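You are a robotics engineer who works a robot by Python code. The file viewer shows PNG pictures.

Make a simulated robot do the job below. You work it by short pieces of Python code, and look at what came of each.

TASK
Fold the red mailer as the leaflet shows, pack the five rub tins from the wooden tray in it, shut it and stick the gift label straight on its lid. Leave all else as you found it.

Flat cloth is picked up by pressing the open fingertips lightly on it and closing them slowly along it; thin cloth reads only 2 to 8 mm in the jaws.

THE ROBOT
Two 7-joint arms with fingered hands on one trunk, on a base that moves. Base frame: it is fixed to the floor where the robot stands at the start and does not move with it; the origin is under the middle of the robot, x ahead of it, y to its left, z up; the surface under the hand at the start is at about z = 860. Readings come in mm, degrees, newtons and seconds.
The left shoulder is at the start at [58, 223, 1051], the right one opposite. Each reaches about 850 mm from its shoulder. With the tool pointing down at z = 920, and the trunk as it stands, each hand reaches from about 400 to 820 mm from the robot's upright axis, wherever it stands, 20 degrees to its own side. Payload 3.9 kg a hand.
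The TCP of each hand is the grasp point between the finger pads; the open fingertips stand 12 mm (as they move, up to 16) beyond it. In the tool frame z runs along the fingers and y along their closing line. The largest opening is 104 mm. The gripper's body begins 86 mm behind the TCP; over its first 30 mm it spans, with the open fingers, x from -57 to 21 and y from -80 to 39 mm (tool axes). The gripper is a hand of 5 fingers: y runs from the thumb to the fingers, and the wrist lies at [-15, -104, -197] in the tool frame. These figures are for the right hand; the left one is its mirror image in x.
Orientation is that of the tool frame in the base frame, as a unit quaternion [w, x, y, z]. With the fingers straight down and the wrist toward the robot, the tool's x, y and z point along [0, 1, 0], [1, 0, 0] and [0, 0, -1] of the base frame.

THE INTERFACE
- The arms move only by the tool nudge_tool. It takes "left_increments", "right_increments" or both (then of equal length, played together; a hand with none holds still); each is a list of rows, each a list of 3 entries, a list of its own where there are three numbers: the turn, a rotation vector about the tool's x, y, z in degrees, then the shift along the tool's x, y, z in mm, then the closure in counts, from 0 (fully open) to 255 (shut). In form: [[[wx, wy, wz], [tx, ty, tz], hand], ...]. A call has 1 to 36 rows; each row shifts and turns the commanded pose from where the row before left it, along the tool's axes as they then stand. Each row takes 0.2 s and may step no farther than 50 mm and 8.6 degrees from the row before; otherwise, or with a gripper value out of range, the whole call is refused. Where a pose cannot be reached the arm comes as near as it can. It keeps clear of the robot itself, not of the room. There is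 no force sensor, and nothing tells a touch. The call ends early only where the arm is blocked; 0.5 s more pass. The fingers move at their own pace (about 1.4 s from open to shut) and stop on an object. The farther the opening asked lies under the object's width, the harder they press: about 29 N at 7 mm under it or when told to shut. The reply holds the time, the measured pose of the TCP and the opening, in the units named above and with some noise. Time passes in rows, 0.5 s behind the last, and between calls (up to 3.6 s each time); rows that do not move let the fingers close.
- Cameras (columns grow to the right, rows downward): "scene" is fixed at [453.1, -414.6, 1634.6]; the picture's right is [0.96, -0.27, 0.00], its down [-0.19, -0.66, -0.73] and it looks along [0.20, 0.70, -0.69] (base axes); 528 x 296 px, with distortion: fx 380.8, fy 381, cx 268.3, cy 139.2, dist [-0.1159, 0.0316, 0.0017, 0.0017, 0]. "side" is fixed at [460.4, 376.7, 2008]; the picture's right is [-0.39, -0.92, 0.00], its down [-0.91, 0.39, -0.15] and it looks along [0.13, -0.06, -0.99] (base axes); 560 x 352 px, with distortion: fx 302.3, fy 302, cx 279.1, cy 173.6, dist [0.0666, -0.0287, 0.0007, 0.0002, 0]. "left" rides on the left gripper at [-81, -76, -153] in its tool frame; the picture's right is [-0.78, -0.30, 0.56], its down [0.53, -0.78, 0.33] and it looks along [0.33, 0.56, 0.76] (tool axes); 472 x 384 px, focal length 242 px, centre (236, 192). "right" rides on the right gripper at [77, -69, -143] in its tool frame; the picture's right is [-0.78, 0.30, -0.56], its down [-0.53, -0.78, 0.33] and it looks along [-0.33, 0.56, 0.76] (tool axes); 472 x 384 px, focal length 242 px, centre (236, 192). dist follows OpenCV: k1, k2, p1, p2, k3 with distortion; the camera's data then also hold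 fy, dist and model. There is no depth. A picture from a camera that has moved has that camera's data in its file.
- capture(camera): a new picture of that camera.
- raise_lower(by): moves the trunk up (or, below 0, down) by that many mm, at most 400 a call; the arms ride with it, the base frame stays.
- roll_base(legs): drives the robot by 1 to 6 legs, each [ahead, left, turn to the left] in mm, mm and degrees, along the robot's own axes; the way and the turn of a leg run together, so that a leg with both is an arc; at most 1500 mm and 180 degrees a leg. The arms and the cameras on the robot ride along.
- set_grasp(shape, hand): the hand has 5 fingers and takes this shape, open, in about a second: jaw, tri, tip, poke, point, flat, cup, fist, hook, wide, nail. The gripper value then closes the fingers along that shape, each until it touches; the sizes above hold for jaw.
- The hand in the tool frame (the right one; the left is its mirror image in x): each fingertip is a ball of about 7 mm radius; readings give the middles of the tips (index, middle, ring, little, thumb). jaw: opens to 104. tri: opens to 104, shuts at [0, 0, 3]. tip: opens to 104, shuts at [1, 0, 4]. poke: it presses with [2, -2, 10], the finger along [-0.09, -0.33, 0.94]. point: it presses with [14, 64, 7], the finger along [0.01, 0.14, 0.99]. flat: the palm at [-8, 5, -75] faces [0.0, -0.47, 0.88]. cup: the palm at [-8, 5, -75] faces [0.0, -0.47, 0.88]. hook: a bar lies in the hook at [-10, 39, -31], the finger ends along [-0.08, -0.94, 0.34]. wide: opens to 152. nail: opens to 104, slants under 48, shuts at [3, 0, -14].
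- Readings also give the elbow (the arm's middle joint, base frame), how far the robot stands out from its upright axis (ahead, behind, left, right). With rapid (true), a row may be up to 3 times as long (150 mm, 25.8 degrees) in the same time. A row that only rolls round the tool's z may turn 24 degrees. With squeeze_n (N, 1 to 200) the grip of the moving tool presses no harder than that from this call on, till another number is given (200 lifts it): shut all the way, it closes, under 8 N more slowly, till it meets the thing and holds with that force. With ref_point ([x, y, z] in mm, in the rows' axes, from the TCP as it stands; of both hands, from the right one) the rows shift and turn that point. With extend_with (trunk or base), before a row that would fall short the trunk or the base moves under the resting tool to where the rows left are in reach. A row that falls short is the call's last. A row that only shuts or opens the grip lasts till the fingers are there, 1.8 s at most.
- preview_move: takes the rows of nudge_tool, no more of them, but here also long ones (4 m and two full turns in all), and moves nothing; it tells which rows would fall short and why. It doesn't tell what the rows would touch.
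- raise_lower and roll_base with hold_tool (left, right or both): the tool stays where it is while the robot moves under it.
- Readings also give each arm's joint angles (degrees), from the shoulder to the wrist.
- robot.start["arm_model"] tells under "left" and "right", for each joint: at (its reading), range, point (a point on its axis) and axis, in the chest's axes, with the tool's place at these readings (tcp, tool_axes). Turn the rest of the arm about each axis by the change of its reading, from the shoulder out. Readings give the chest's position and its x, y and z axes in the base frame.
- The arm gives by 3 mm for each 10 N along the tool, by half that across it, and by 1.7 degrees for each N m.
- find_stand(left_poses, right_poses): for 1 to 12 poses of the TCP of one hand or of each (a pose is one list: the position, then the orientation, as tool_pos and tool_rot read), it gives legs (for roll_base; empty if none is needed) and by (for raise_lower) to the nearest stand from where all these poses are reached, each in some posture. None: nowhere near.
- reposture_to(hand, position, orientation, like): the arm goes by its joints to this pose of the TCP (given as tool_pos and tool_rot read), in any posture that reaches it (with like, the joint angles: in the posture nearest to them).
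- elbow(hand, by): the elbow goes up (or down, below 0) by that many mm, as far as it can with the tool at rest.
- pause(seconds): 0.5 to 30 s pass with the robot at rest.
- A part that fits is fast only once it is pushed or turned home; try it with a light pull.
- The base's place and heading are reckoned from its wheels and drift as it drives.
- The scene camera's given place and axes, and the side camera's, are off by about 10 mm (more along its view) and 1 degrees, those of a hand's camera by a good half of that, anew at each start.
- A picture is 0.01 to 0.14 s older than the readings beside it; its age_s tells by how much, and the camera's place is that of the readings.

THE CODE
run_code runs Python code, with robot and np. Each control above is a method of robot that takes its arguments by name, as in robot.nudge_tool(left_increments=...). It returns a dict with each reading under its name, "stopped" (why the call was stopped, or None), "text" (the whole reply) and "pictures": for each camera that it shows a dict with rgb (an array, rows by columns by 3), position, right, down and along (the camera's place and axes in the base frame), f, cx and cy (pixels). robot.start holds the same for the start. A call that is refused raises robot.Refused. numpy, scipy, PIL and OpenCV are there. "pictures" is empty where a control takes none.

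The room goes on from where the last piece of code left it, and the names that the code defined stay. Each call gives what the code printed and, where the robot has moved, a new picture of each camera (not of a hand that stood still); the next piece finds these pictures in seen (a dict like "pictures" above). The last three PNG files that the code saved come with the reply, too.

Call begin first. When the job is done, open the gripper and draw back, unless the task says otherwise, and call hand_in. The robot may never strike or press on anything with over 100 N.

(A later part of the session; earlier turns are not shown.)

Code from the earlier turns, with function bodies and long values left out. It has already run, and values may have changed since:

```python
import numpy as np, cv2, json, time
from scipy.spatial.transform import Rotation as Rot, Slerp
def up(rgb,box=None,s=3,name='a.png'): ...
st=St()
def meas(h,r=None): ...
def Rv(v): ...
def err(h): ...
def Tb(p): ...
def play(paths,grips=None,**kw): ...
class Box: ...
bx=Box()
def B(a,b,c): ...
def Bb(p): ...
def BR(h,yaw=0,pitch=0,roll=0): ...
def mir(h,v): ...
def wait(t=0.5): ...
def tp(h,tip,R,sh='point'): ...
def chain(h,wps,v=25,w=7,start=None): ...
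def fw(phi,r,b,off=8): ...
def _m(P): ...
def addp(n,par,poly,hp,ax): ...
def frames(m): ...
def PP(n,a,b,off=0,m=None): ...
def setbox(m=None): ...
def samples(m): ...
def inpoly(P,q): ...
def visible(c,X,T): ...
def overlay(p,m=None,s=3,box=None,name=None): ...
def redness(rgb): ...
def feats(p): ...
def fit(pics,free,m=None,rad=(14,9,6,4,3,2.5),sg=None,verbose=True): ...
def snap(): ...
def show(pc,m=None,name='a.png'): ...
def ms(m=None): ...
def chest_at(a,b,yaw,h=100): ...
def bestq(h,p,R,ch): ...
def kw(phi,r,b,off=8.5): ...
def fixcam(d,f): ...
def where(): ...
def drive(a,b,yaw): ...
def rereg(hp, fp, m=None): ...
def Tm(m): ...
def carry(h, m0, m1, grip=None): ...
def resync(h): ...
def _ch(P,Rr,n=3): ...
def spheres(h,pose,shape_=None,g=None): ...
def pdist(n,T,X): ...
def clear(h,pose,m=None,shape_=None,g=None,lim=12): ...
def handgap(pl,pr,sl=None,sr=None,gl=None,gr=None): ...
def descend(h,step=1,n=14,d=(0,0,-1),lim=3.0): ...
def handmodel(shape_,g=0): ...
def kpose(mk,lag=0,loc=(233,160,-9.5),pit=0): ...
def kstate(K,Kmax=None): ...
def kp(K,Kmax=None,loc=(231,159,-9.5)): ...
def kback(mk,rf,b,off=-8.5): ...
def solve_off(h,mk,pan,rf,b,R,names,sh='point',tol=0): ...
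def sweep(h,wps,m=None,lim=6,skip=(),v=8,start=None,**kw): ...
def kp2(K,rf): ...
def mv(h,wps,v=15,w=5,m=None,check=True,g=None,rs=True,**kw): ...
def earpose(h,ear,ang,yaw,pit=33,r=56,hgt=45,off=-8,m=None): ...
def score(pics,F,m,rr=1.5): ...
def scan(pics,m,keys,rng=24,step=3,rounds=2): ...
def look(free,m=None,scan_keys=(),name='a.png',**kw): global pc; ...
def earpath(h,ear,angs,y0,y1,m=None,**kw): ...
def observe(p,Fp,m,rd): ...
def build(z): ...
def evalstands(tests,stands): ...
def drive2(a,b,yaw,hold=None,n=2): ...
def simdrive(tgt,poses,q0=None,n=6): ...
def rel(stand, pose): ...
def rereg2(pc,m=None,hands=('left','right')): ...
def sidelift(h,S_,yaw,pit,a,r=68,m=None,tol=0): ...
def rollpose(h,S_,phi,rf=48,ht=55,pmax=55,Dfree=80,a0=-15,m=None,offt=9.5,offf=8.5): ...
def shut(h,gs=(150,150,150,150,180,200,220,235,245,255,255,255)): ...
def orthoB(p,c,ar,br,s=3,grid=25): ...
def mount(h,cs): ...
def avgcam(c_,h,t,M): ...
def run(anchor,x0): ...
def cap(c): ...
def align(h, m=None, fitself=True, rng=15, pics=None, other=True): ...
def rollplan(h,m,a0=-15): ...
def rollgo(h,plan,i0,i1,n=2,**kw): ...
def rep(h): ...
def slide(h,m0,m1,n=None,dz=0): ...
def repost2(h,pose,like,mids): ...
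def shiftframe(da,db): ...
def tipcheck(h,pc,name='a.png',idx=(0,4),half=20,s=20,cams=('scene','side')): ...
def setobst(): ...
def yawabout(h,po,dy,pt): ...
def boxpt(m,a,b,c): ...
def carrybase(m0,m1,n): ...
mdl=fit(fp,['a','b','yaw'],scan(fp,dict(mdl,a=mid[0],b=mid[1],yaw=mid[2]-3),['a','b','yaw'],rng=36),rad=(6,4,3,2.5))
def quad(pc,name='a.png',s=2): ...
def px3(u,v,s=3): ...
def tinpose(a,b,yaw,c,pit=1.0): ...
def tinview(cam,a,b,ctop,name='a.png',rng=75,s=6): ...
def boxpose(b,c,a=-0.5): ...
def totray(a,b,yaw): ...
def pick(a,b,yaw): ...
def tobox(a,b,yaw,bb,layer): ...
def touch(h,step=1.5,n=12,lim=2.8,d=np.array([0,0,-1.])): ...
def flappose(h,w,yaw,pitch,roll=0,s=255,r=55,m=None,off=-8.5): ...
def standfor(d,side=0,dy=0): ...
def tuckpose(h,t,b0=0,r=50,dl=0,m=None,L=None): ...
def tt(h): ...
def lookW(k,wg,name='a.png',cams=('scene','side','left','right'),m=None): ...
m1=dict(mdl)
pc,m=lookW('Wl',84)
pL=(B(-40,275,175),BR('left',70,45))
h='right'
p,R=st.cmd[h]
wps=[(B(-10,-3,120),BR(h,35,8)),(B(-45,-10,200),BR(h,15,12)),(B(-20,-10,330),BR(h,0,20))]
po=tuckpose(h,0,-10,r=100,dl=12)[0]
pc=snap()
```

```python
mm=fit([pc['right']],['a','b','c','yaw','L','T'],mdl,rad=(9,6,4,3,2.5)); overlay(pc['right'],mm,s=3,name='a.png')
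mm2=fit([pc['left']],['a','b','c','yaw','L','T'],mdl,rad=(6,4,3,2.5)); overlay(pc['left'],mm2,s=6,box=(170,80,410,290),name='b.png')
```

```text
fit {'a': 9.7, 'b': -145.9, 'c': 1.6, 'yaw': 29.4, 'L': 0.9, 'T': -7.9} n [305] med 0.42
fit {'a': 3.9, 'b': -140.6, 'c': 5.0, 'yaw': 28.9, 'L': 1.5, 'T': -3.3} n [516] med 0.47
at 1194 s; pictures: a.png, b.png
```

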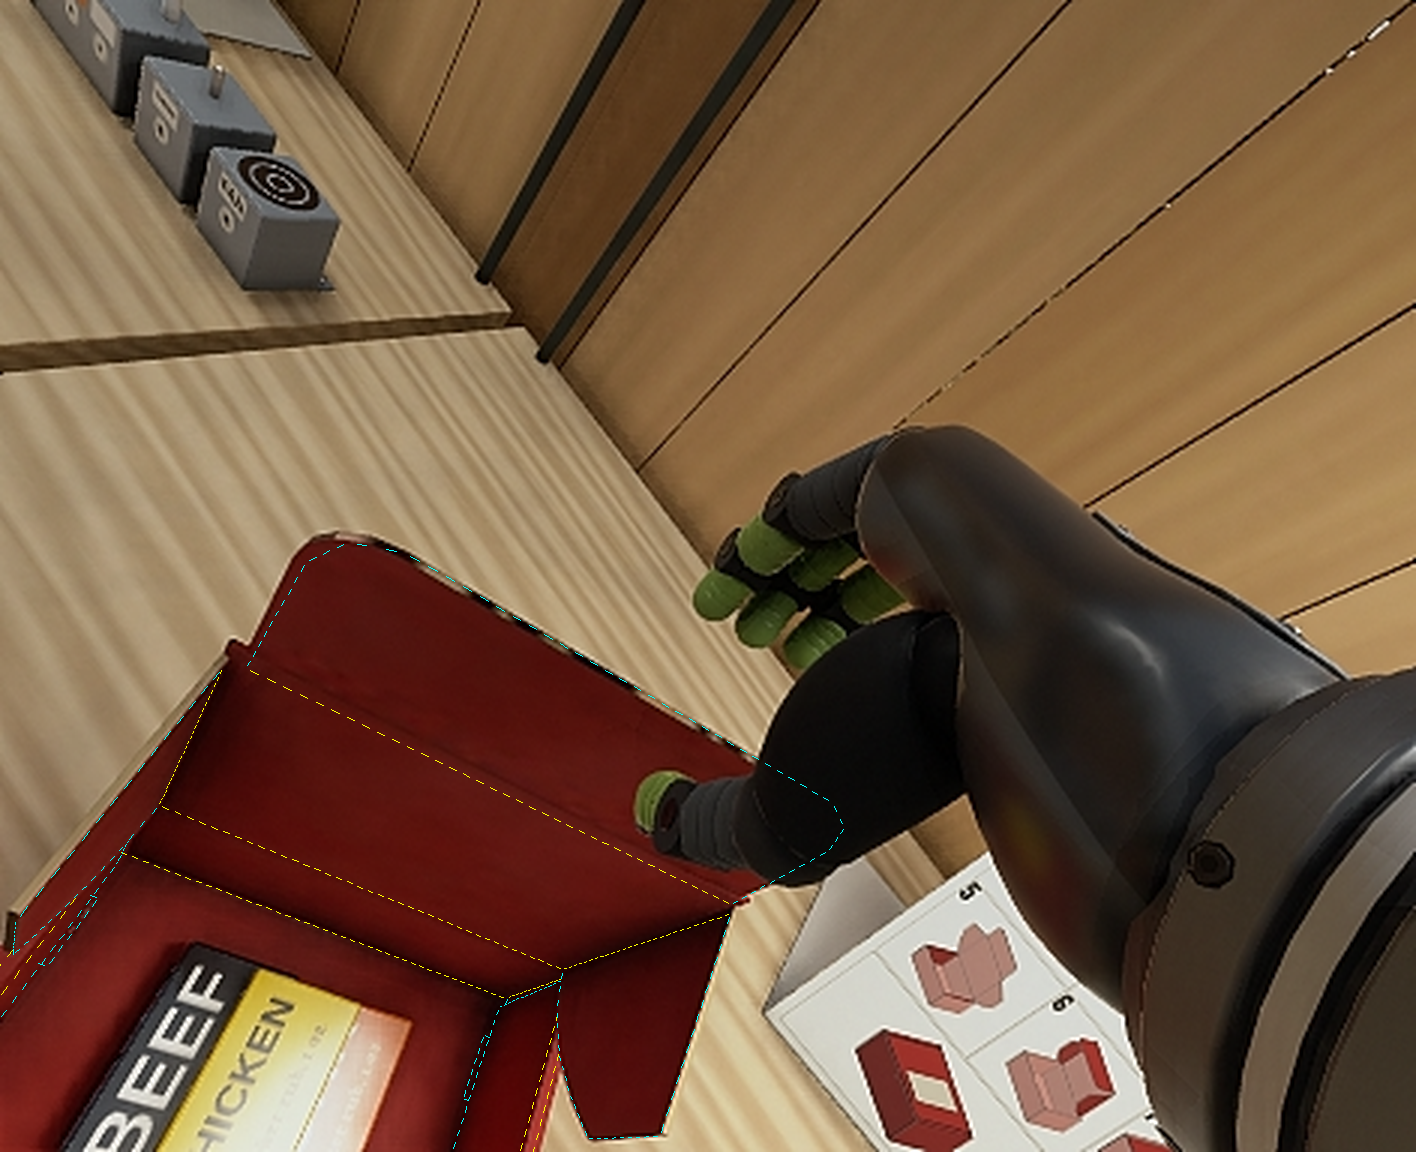

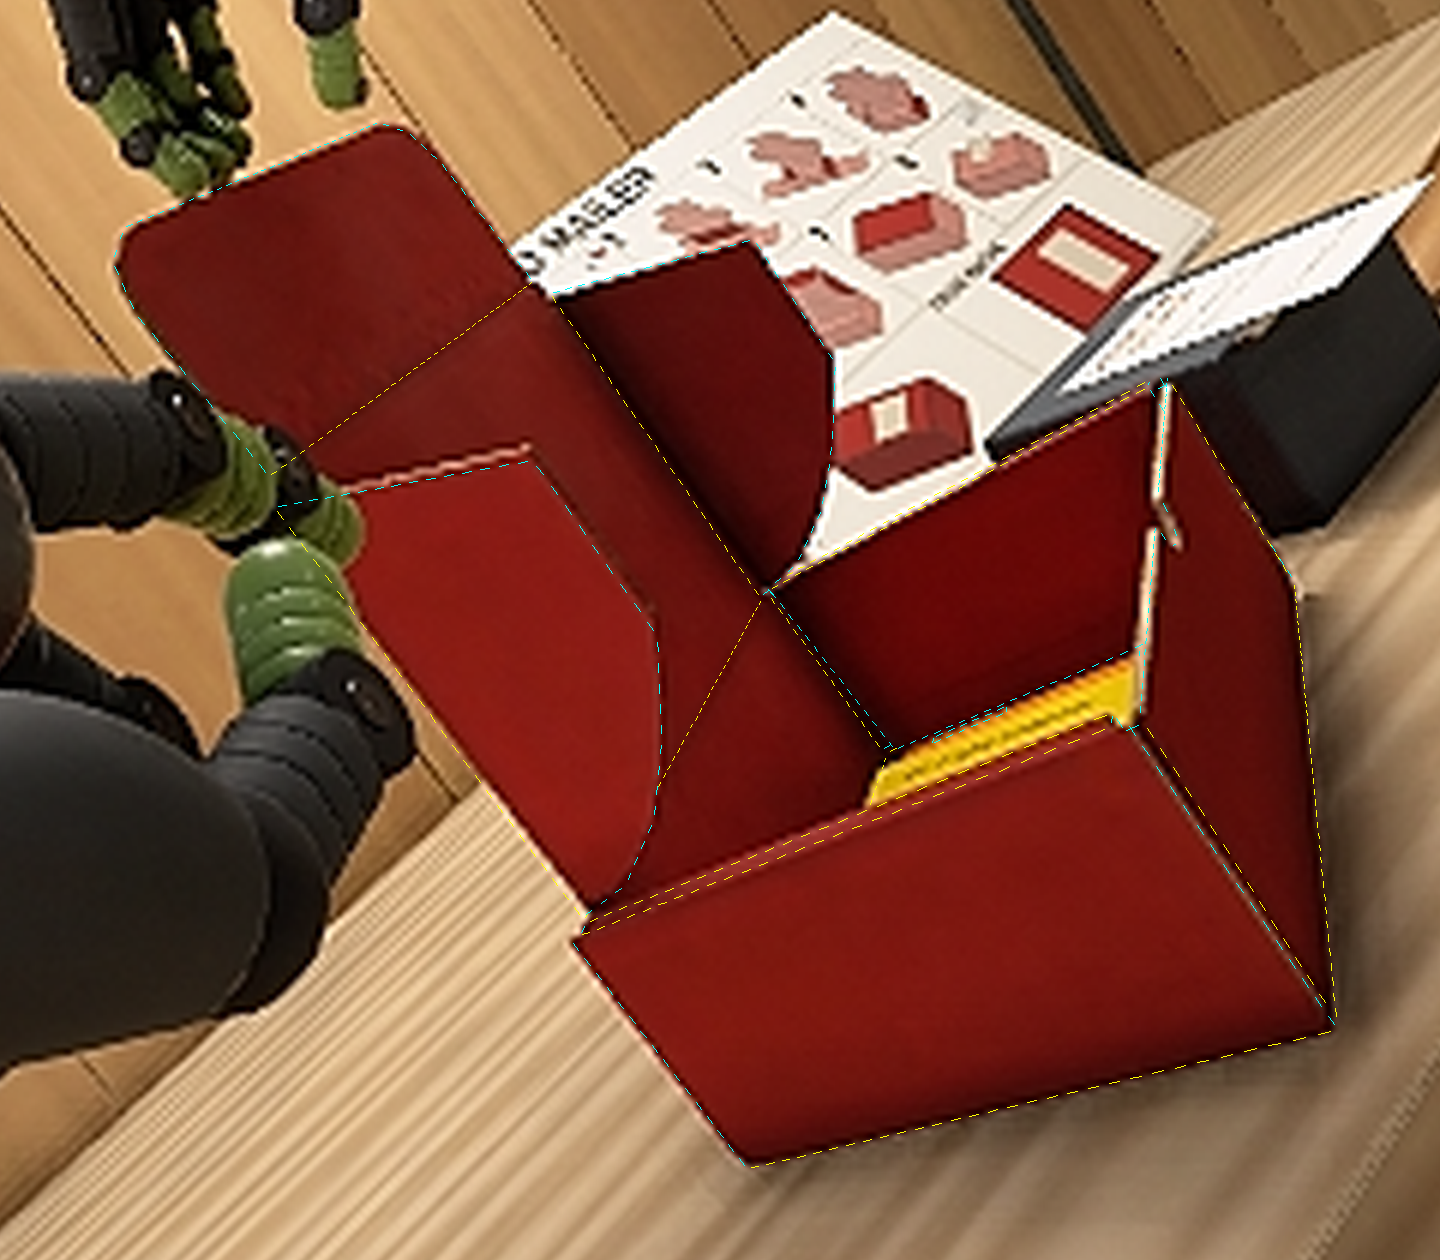

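```python
mdl.update(yaw=28.7); setbox()
mt=dict(mdl,c=1.0,K=89.5,L=0.5,T=0)
mv(h,[tuckpose(h,0,-10,r=54,dl=8,m=mt)[0]],v=10)
po=st.cmd[h]
play({h:[po]*7},{h:[165,190,210,225,240,255,255]},squeeze_n=14); rep(h); print(tt(h))
wps=[tuckpose(h,t,-10,r=54,dl=dl,m=mt)[0] for t,dl in ((5,8),(10,8),(20,7),(30,6),(40,5))]
mv(h,wps,v=8,w=4,rs=False)
def lookT(t,L=0,name='a.png',cams=('scene','side','left'),m=None,free=('a','b','yaw','L','T','Wl','Wr')):
    pc=snap(); m=dict(m or mdl,T=t,L=L); P3=[pc[c] for c in cams]
    m=fit(P3,list(free),scan(P3,m,['L','T'],rng=24),rad=(6,4,3,2.5)); show(pc,m,name); return pc,m
pc,m=lookT(40); rep(h)
```

```text
right err [ 0.4 -1.4  0.4] [-0.1 -0.1  0. ] j [101.  12. -72.  72.  53. -87.  56.]
right err [-0.7  0.1  2.5] w 5.1 tips [[82.2, -4.6, 280.6], [84.4, -20.9, 282.4], [70.0, -8.6, 281.4]]
[[  5.3   6.7   3.9]
 [-11.    9.1   2.4]
 [-27.8   8.8   1.3]
 [-43.2  12.  -12.2]
 [  1.3  -5.2   1.4]]
right err [-2.1 -2.5  8.1] [ 0.1 -0.4  0.2] j [ 94.  22. -85. 108.  11. -86.  84.]
fit {'a': 12.7, 'b': -140.9, 'yaw': 25.8, 'L': 6.8, 'T': 15.7, 'Wl': 90.9, 'Wr': 85.5} n [241, 242, 497] med 0.58
right err [-3.2 -0.2  8.1] w 4.4 tips [[46.3, -4.3, 279.0], [45.9, -21.2, 281.3], [34.8, -9.4, 273.1]]
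at 1202 s; pictures: scene, right, side, a.png
```

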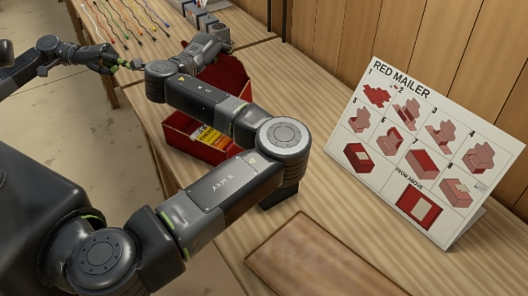

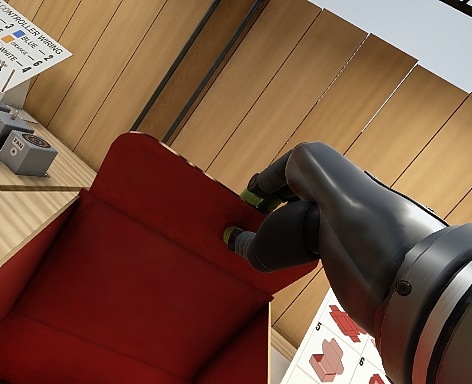

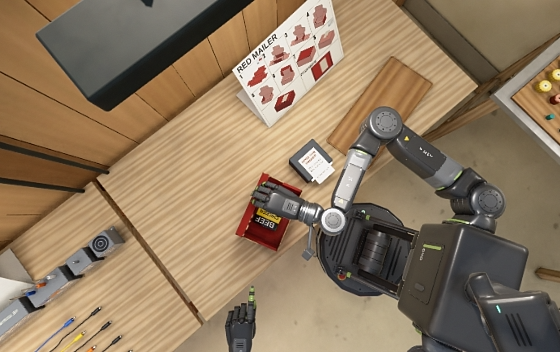

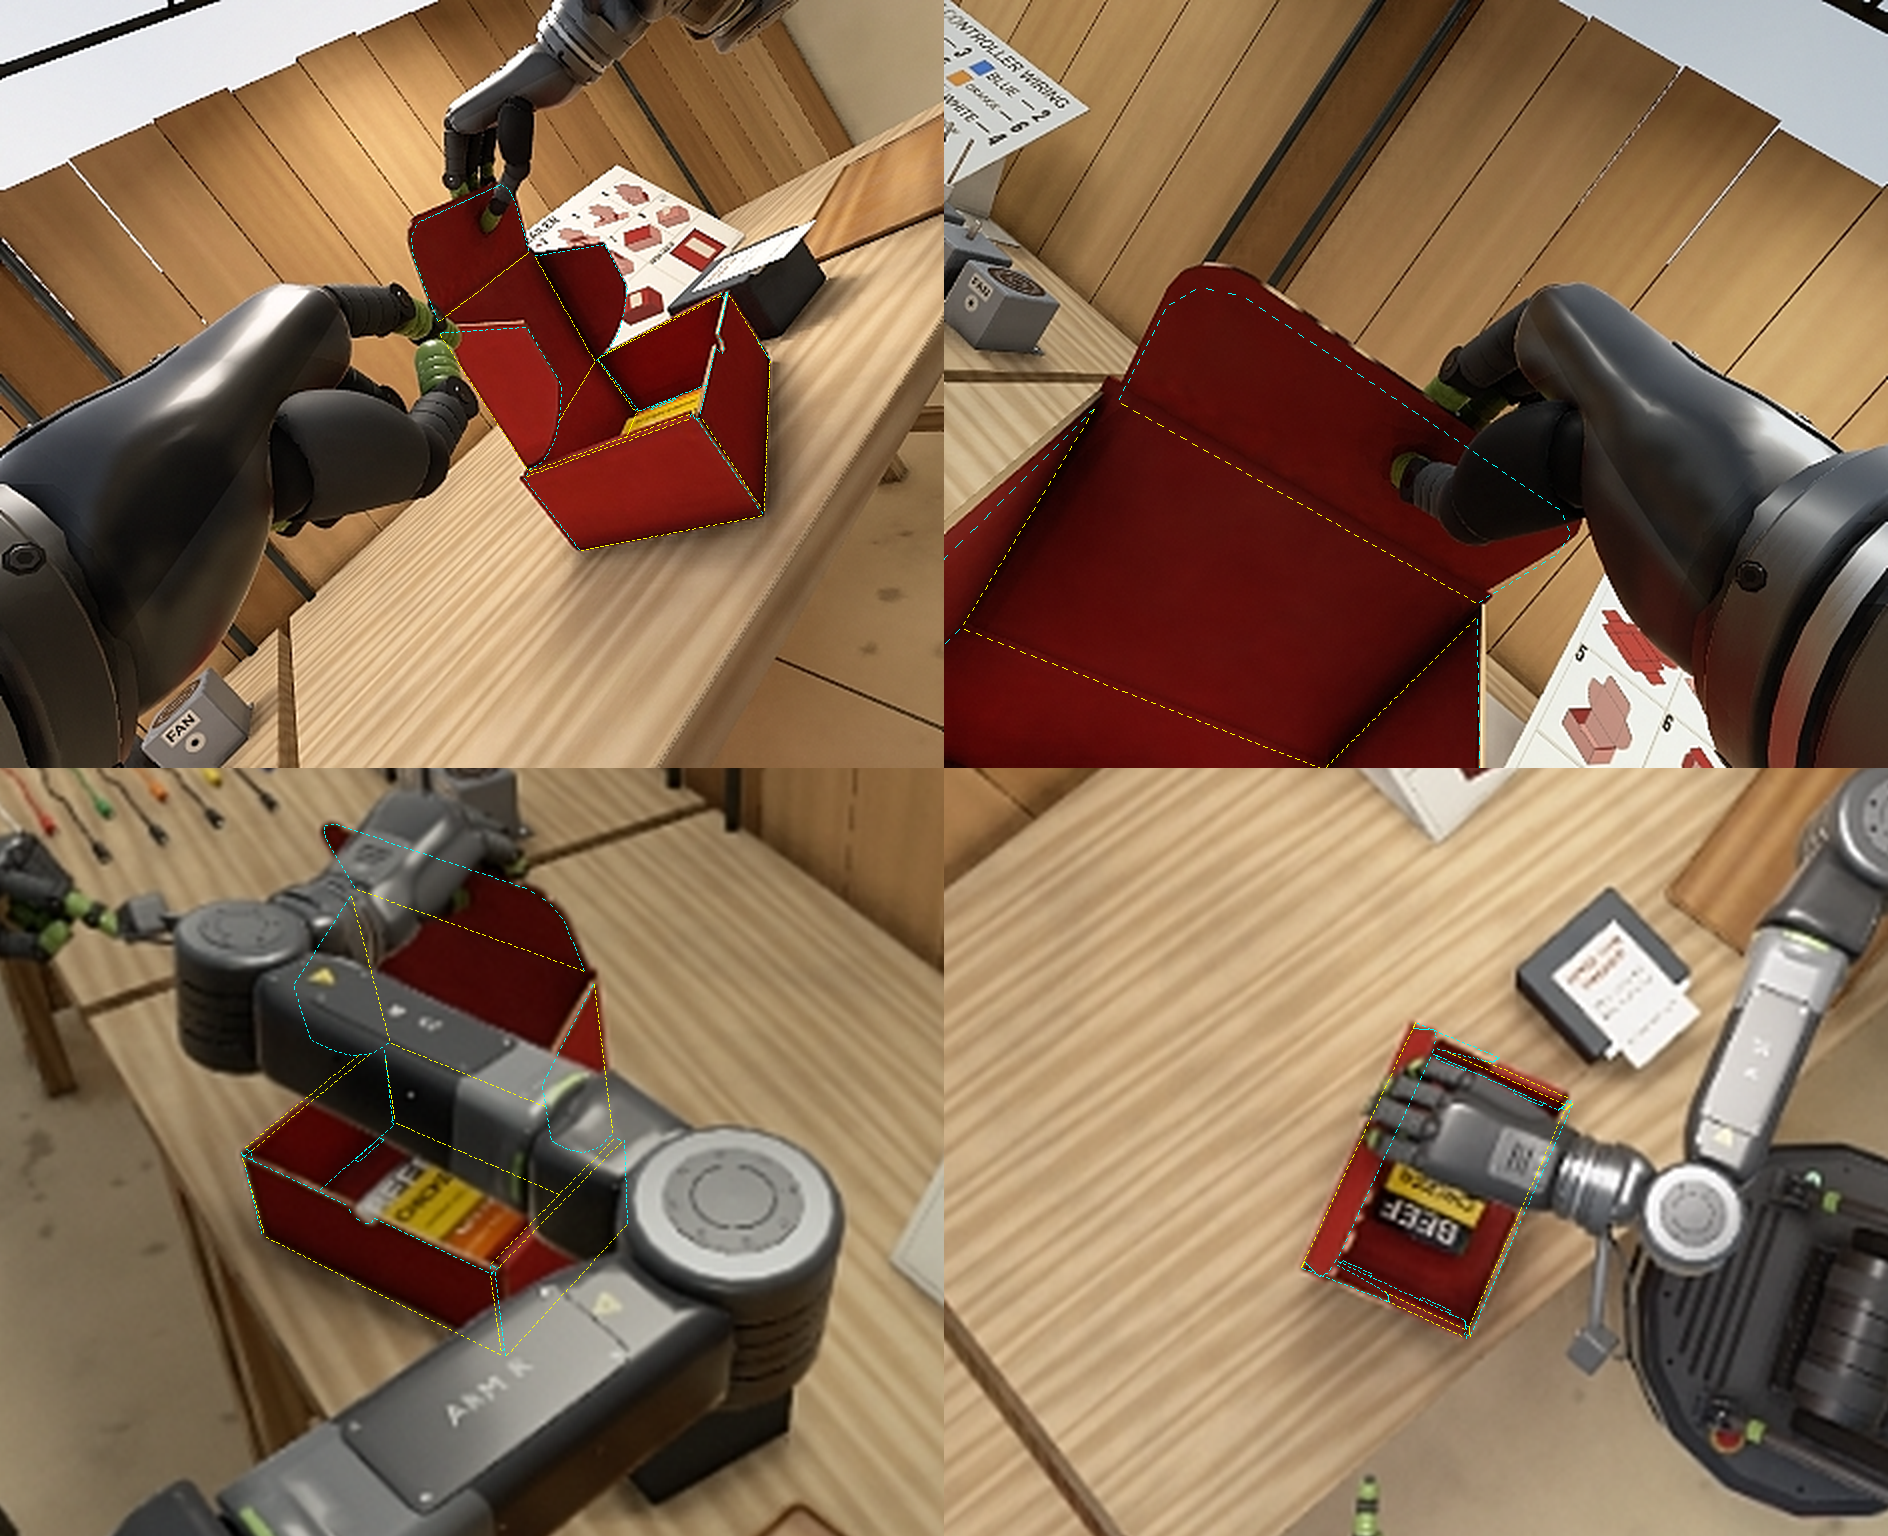

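```python
p,R=st.cmd[h]; print(Bb(p),Bb(meas(h)[0]))
r=play({h:[(p+[0,0,3],R)]}); print(Bb(meas(h)[0]),err(h))
r=play({h:[(p+[0,0,6],R)]}); print(Bb(meas(h)[0]),err(h)); print(r['text'][:900]); print(tt(h))
pc,m=lookT(16,7); up(pc['left']['rgb'],box=(190,60,300,200),s=8,name='b.png')
```

```text
[ 41.  -10.  268.4] [ 37.8 -10.2 276.5]
[ 37.8 -10.3 276.7] (array([-2. , -2.5,  5.3]), array([-0. , -0.3,  0.2]))
[ 39.7  -9.5 274.8] (array([-1.3, -0.6,  0.4]), array([-0.2, -0.2,  0.3]))
time_s: 1203.2
left_tool_pos: [270.5, 566.1, 1036.3]
left_tool_rot: [0.319, 0.773, 0.506, 0.21]
left_gripper_width: 95.9
left_shape: point
left_fingertips: [[-14.0, 61.5, -0.7], [9.9, -7.1, -57.4], [25.8, -9.6, -62.9], [37.0, -10.5, -67.3], [-17.3, 31.0, -26.6]]
left_joint angles: [49.3, 63.3, -38.7, 82.0, 146.8, -62.5, -76.6]
left_elbow: [-146.5, 467.4, 1068.7]
right_tool_pos: [533.0, 421.3, 1136.8]
right_tool_rot: [0.144, 0.341, 0.859, 0.355]
right_gripper_width: 4.6
right_shape: jaw
right_fingertips: [[4.5, 7.3, 4.4], [-10.7, 7.6, 2.5], [-28.1, 8.1, 1.3], [-42.6, 11.0, -11.4], [0.7, -4.9, 0.8]]
right_joint angles: [94.3, 22.2, -84.7, 107.9, 11.7, -86.3, 84.1]
right_elbow: [587.9, 13.7, 1179.2]
right joints allow a turn about the tool's z of: [90.0, -70.0]
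trunk travel left (down, up): [-280.0, 111.0]
robot x, y, heading: [119.9, 2.8, 46.0]
stands out: [611.0, 378.0, 582.0, 386.0]
ches
[[  4.5   7.3   4.4]
 [-10.7   7.6   2.5]
 [-28.1   8.1   1.3]
 [-42.6  11.  -11.4]
 [  0.7  -4.9   0.8]]
fit {'a': 13.7, 'b': -141.4, 'yaw': 25.9, 'L': 6.7, 'T': 15.2, 'Wl': 90.2, 'Wr': 85.9} n [240, 243, 517] med 0.51
at 1203 s; pictures: scene, side, a.png, b.png
```

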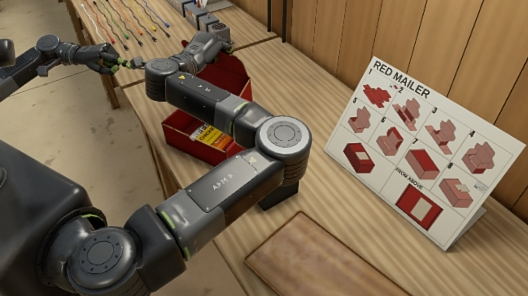

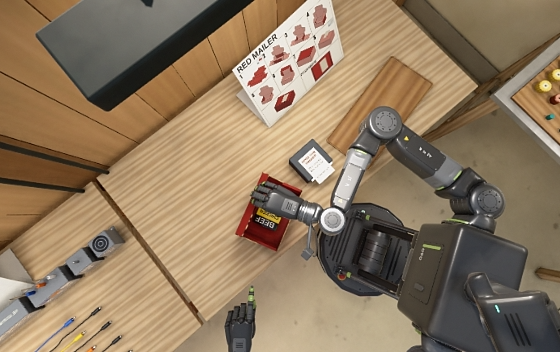

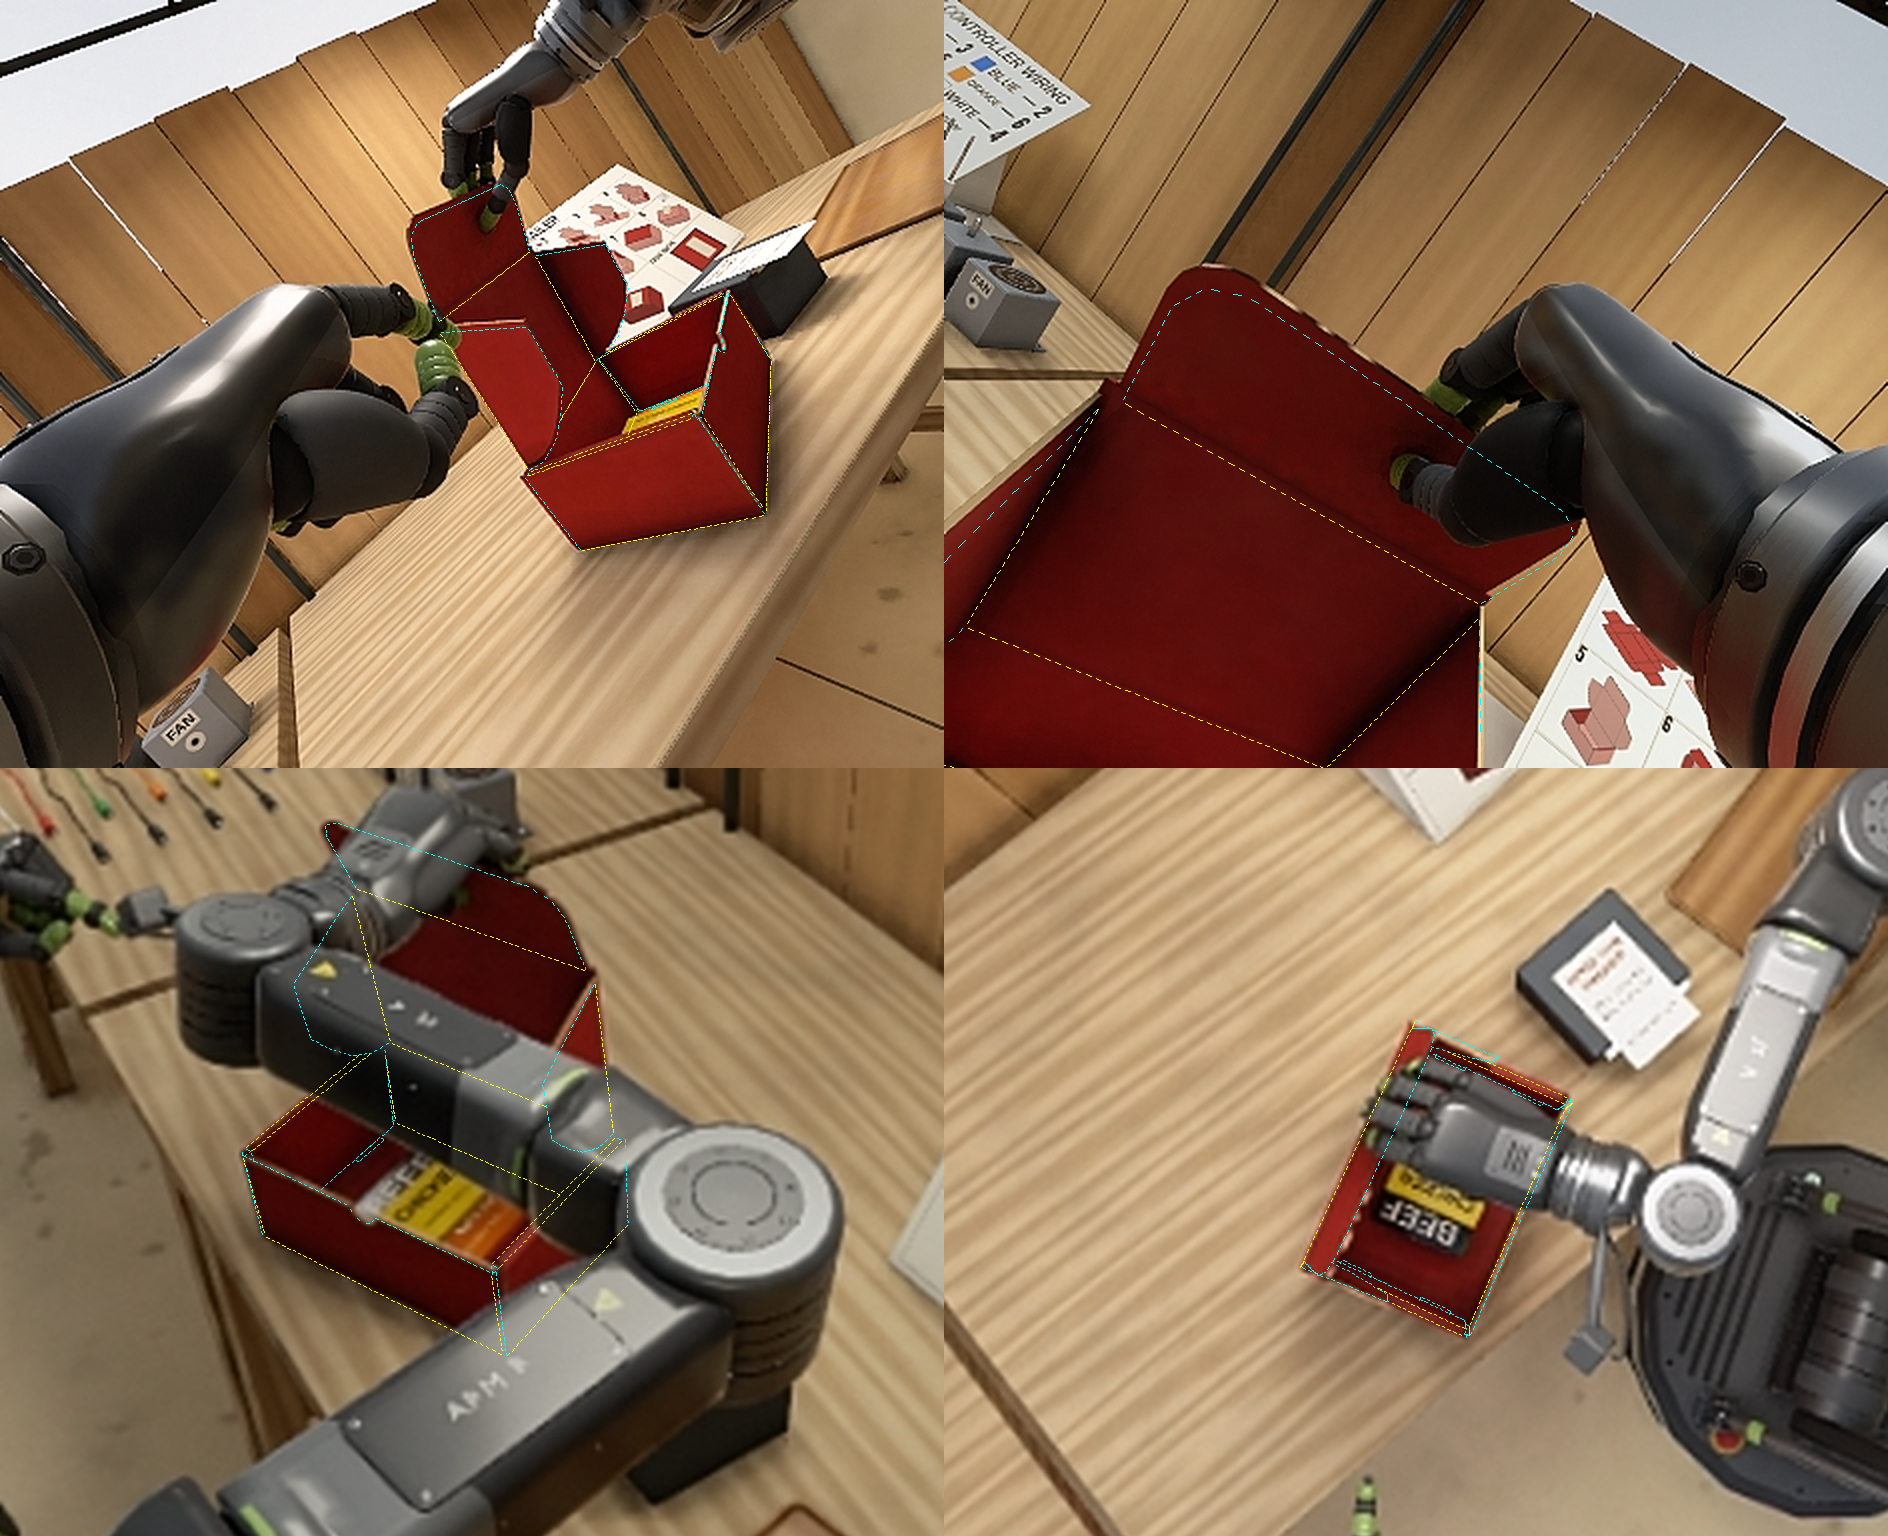

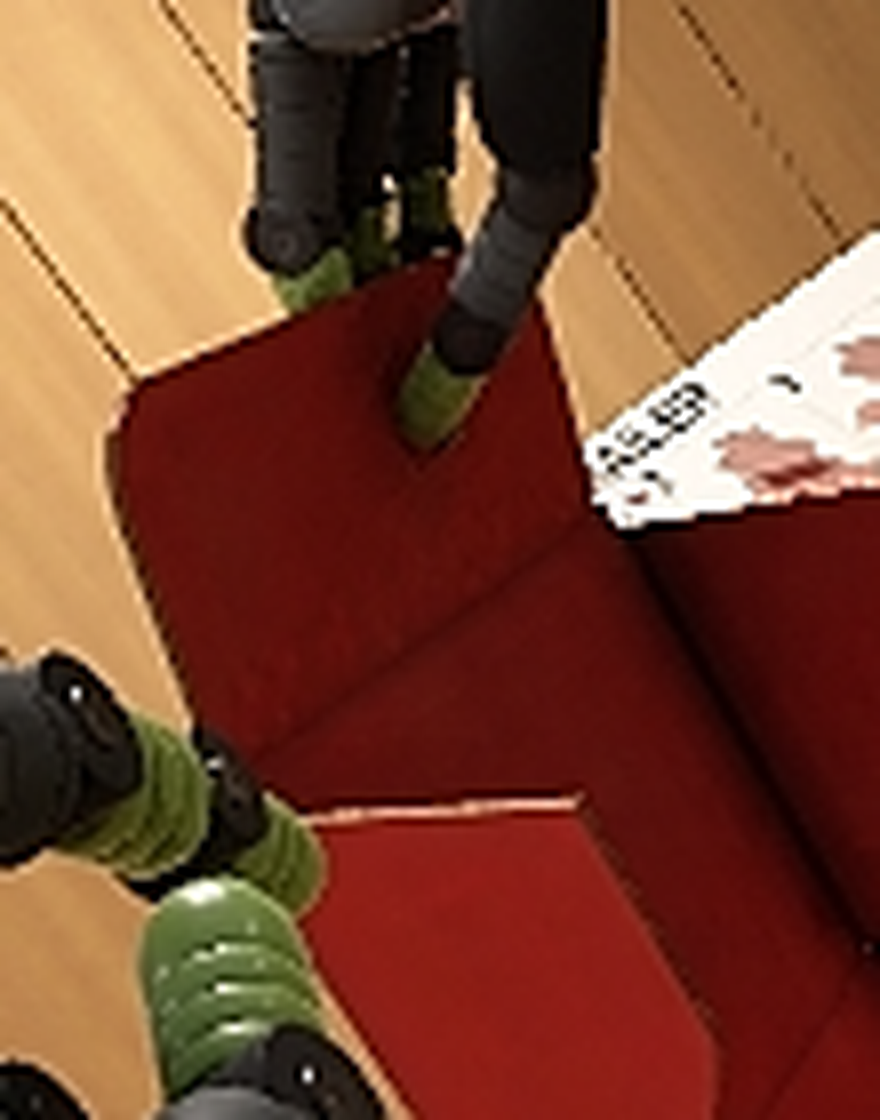

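```python
mt=dict(m); print(mt)
def pframe(n,m,a0):
    O=PP(n,a0,0,0,m); X=np.array([PP(n,a0+1,0,0,m)-O,PP(n,a0,1,0,m)-O,PP(n,a0,0,1,m)-O]).T; return O,X
O,X=pframe('T',mt,301); p,R=st.cmd[h]; gp=X.T@(p-O); gR=X.T@R; print(gp)
def tuckcarry(t,L,lag=0):
    O,X=pframe('T',dict(mt,T=t,L=L),301)
    Rr=X@gR; ax=X[:,1]
    tip=O+X@gp+Rr@[0,1,2.5]
    R2=Rv(ax*lag)@Rr if False else Rot.from_rotvec(np.radians(lag)*ax).as_matrix()@Rr
    return (tip-R2@[0,1,2.5],R2)
def pitchof(R): z=bx.R.T@R[:,2]; return np.degrees(np.arctan2(z[0],-z[2]))
for t,L,lag in ((15.2,6.7,0),(30,6,0),(50,5,0),(70,5,10),(100,5,28)): po=tuckcarry(t,L,lag); print(t,Bb(po[0]),pitchof(po[1]).round(),clear(h,po,dict(mt,T=t,L=L),shape_='jaw',g=240,lim=30))
mv(h,[tuckcarry(t,L,lag) for t,L,lag in ((20,6.5,0),(28,6,0),(36,5.5,0),(45,5,0))],v=8,w=4,rs=False,squeeze_n=8)
pc,m=lookT(45,5,m=mt); rep(h)
```

```text
{'a': 13.718065455953223, 'b': -141.3794015461151, 'c': -0.5249596106515396, 'yaw': 25.85596332629224, 'pit': 0.0, 'rol': 0.0, 'F': 88.44352817973176, 'K': 89.87376249456406, 'L': 6.658857547376539, 'T': 15.175084986808667, 'Fel': 90, 'Kel': 90, 'Sl': 90.5, 'Rl': 90, 'Il': 90, 'Wl': 90.24128378911057, 'Fer': 90, 'Ker': 90, 'Sr': 90.5, 'Rr': 90, 'Ir': 90, 'Wr': 85.87392558051495}
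[ 54.6 -10.3   2.4]
15.2 [ 40.8 -10.  274.3] 45.0 {'T': (-5.6, 48)}
30 [ 31.2  -9.5 267.6] 59.0 {'T': (-5.6, 48)}
50 [ 21.6  -9.  254.4] 78.0 {'T': (-5.6, 48)}
70 [ 14.1  -8.7 237.3] 88.0 {'T': (-1.9, 48)}
100 [ 14.5  -8.7 209.6] 100.0 {'F': (20.1, 74), 'T': (-0.1, 19), 'table': (25.3, 76)}
right err [-0.7 -1.5  3.5] [-0.2  0.   0.3] j [  88.   22. -100.  111.  -28.  -93.   98.]
fit {'a': 14.2, 'b': -141.0, 'yaw': 25.7, 'L': 6.4, 'T': 39.8, 'Wl': 89.7, 'Wr': 88.2} n [189, 259, 558] med 0.57
right err [-1.5 -0.6  3.5] w 5.8 tips [[28.8, -3.1, 268.4], [28.2, -19.7, 269.2], [22.1, -9.8, 255.7]]
at 1205 s; pictures: scene, right, side, a.png
```

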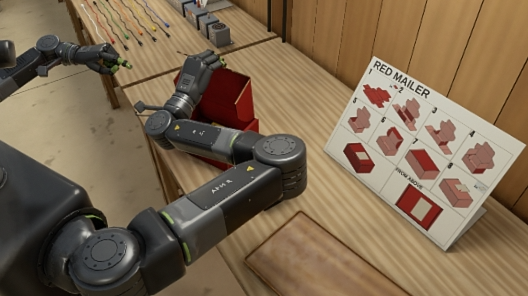

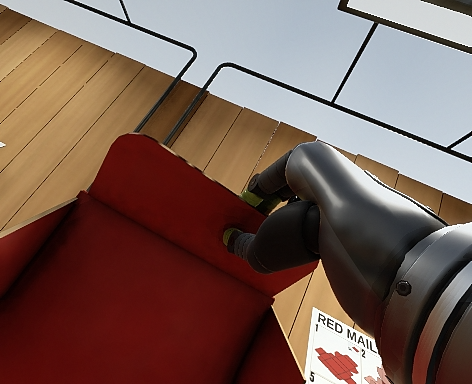

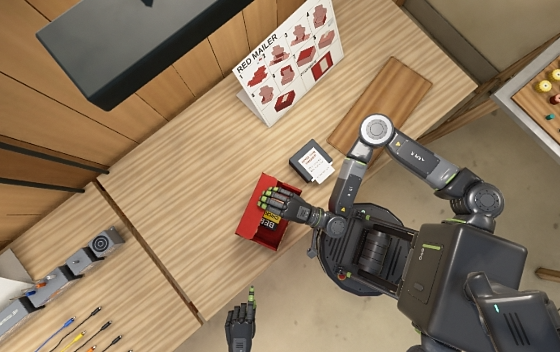

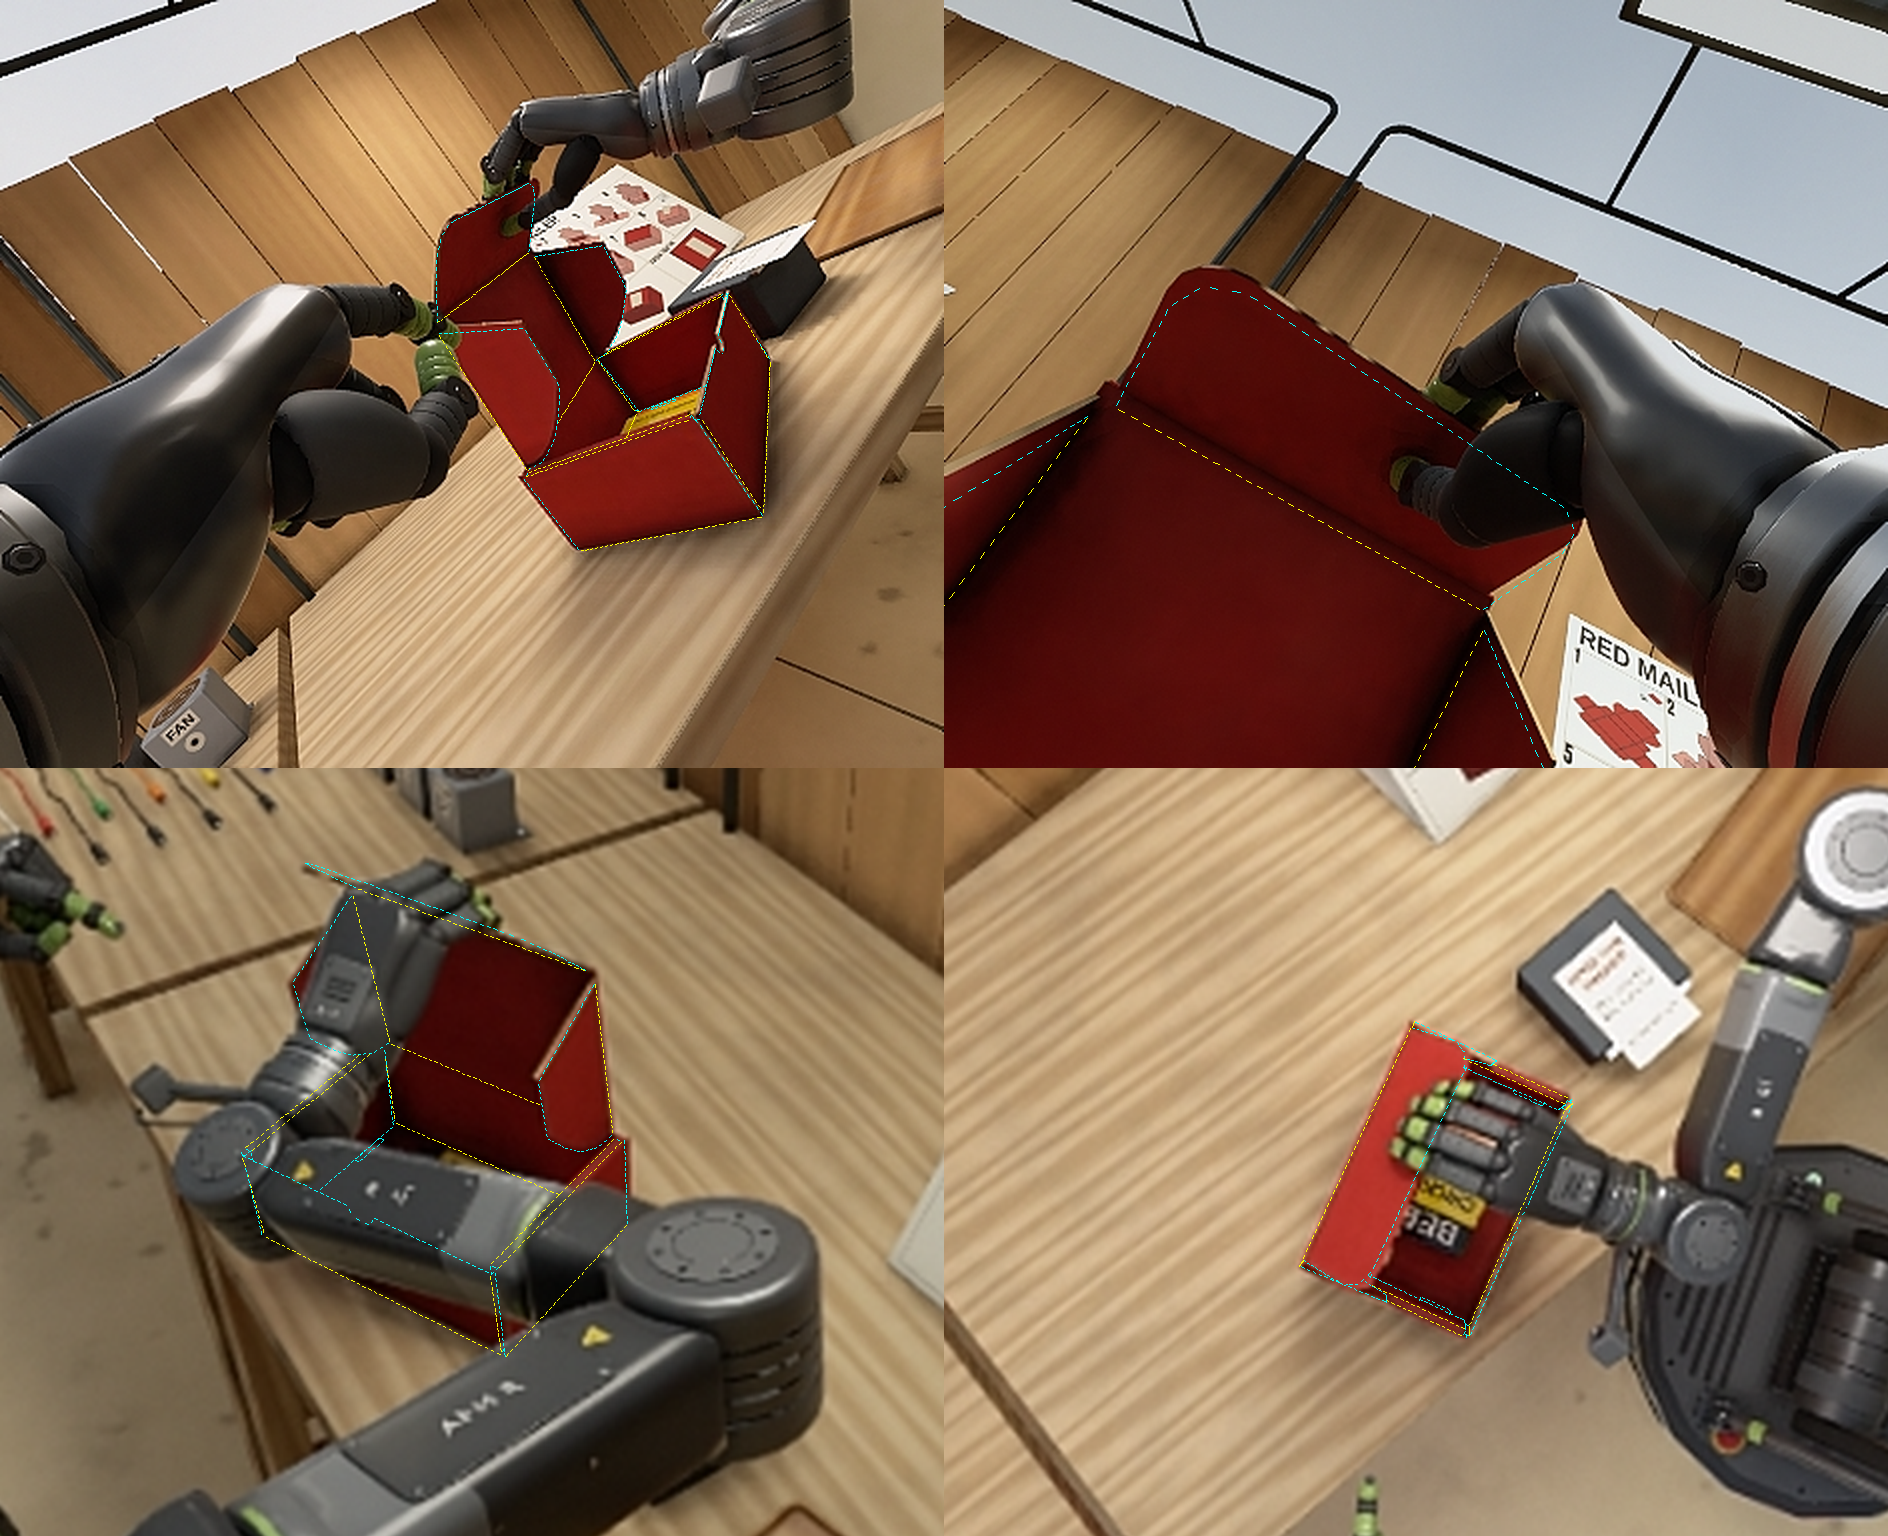

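```python
wps=[tuckcarry(t,L,lag) for t,L,lag in ((52,5,4),(60,5,10),(68,5,16),(77,5,23))]
print([pitchof(w[1]).round() for w in wps])
mv(h,wps,v=6,w=3,rs=False,squeeze_n=6)
pc,m=lookT(72,5,m=mt); rep(h); print(tt(h), Tb(np.array(st.last['right_elbow'])))
```

```text
[np.float64(76.0), np.float64(78.0), np.float64(80.0), np.float64(82.0)]
right err [-0.8 -0.9  2.5] [0.  0.1 0.3] j [  84.   20. -107.  107.  -42.  -98.  103.]
fit {'a': 14.3, 'b': -141.1, 'yaw': 25.7, 'L': 6.2, 'T': 76.3, 'Wl': 89.2, 'Wr': 89.6} n [259, 252, 554] med 0.53
right err [-1.2 -0.1  2.5] w 3.9 tips [[16.9, -3.5, 241.1], [15.7, -18.7, 242.0], [12.6, -9.4, 227.2]]
[[  5.    8.1   4.2]
 [-10.2   8.4   3.1]
 [-28.1   8.1   1.3]
 [-41.2   7.3 -13.1]
 [ -0.5  -6.4   1.9]] [ -28.9 -525.1  251. ]
at 1207 s; pictures: scene, right, side, a.png
```

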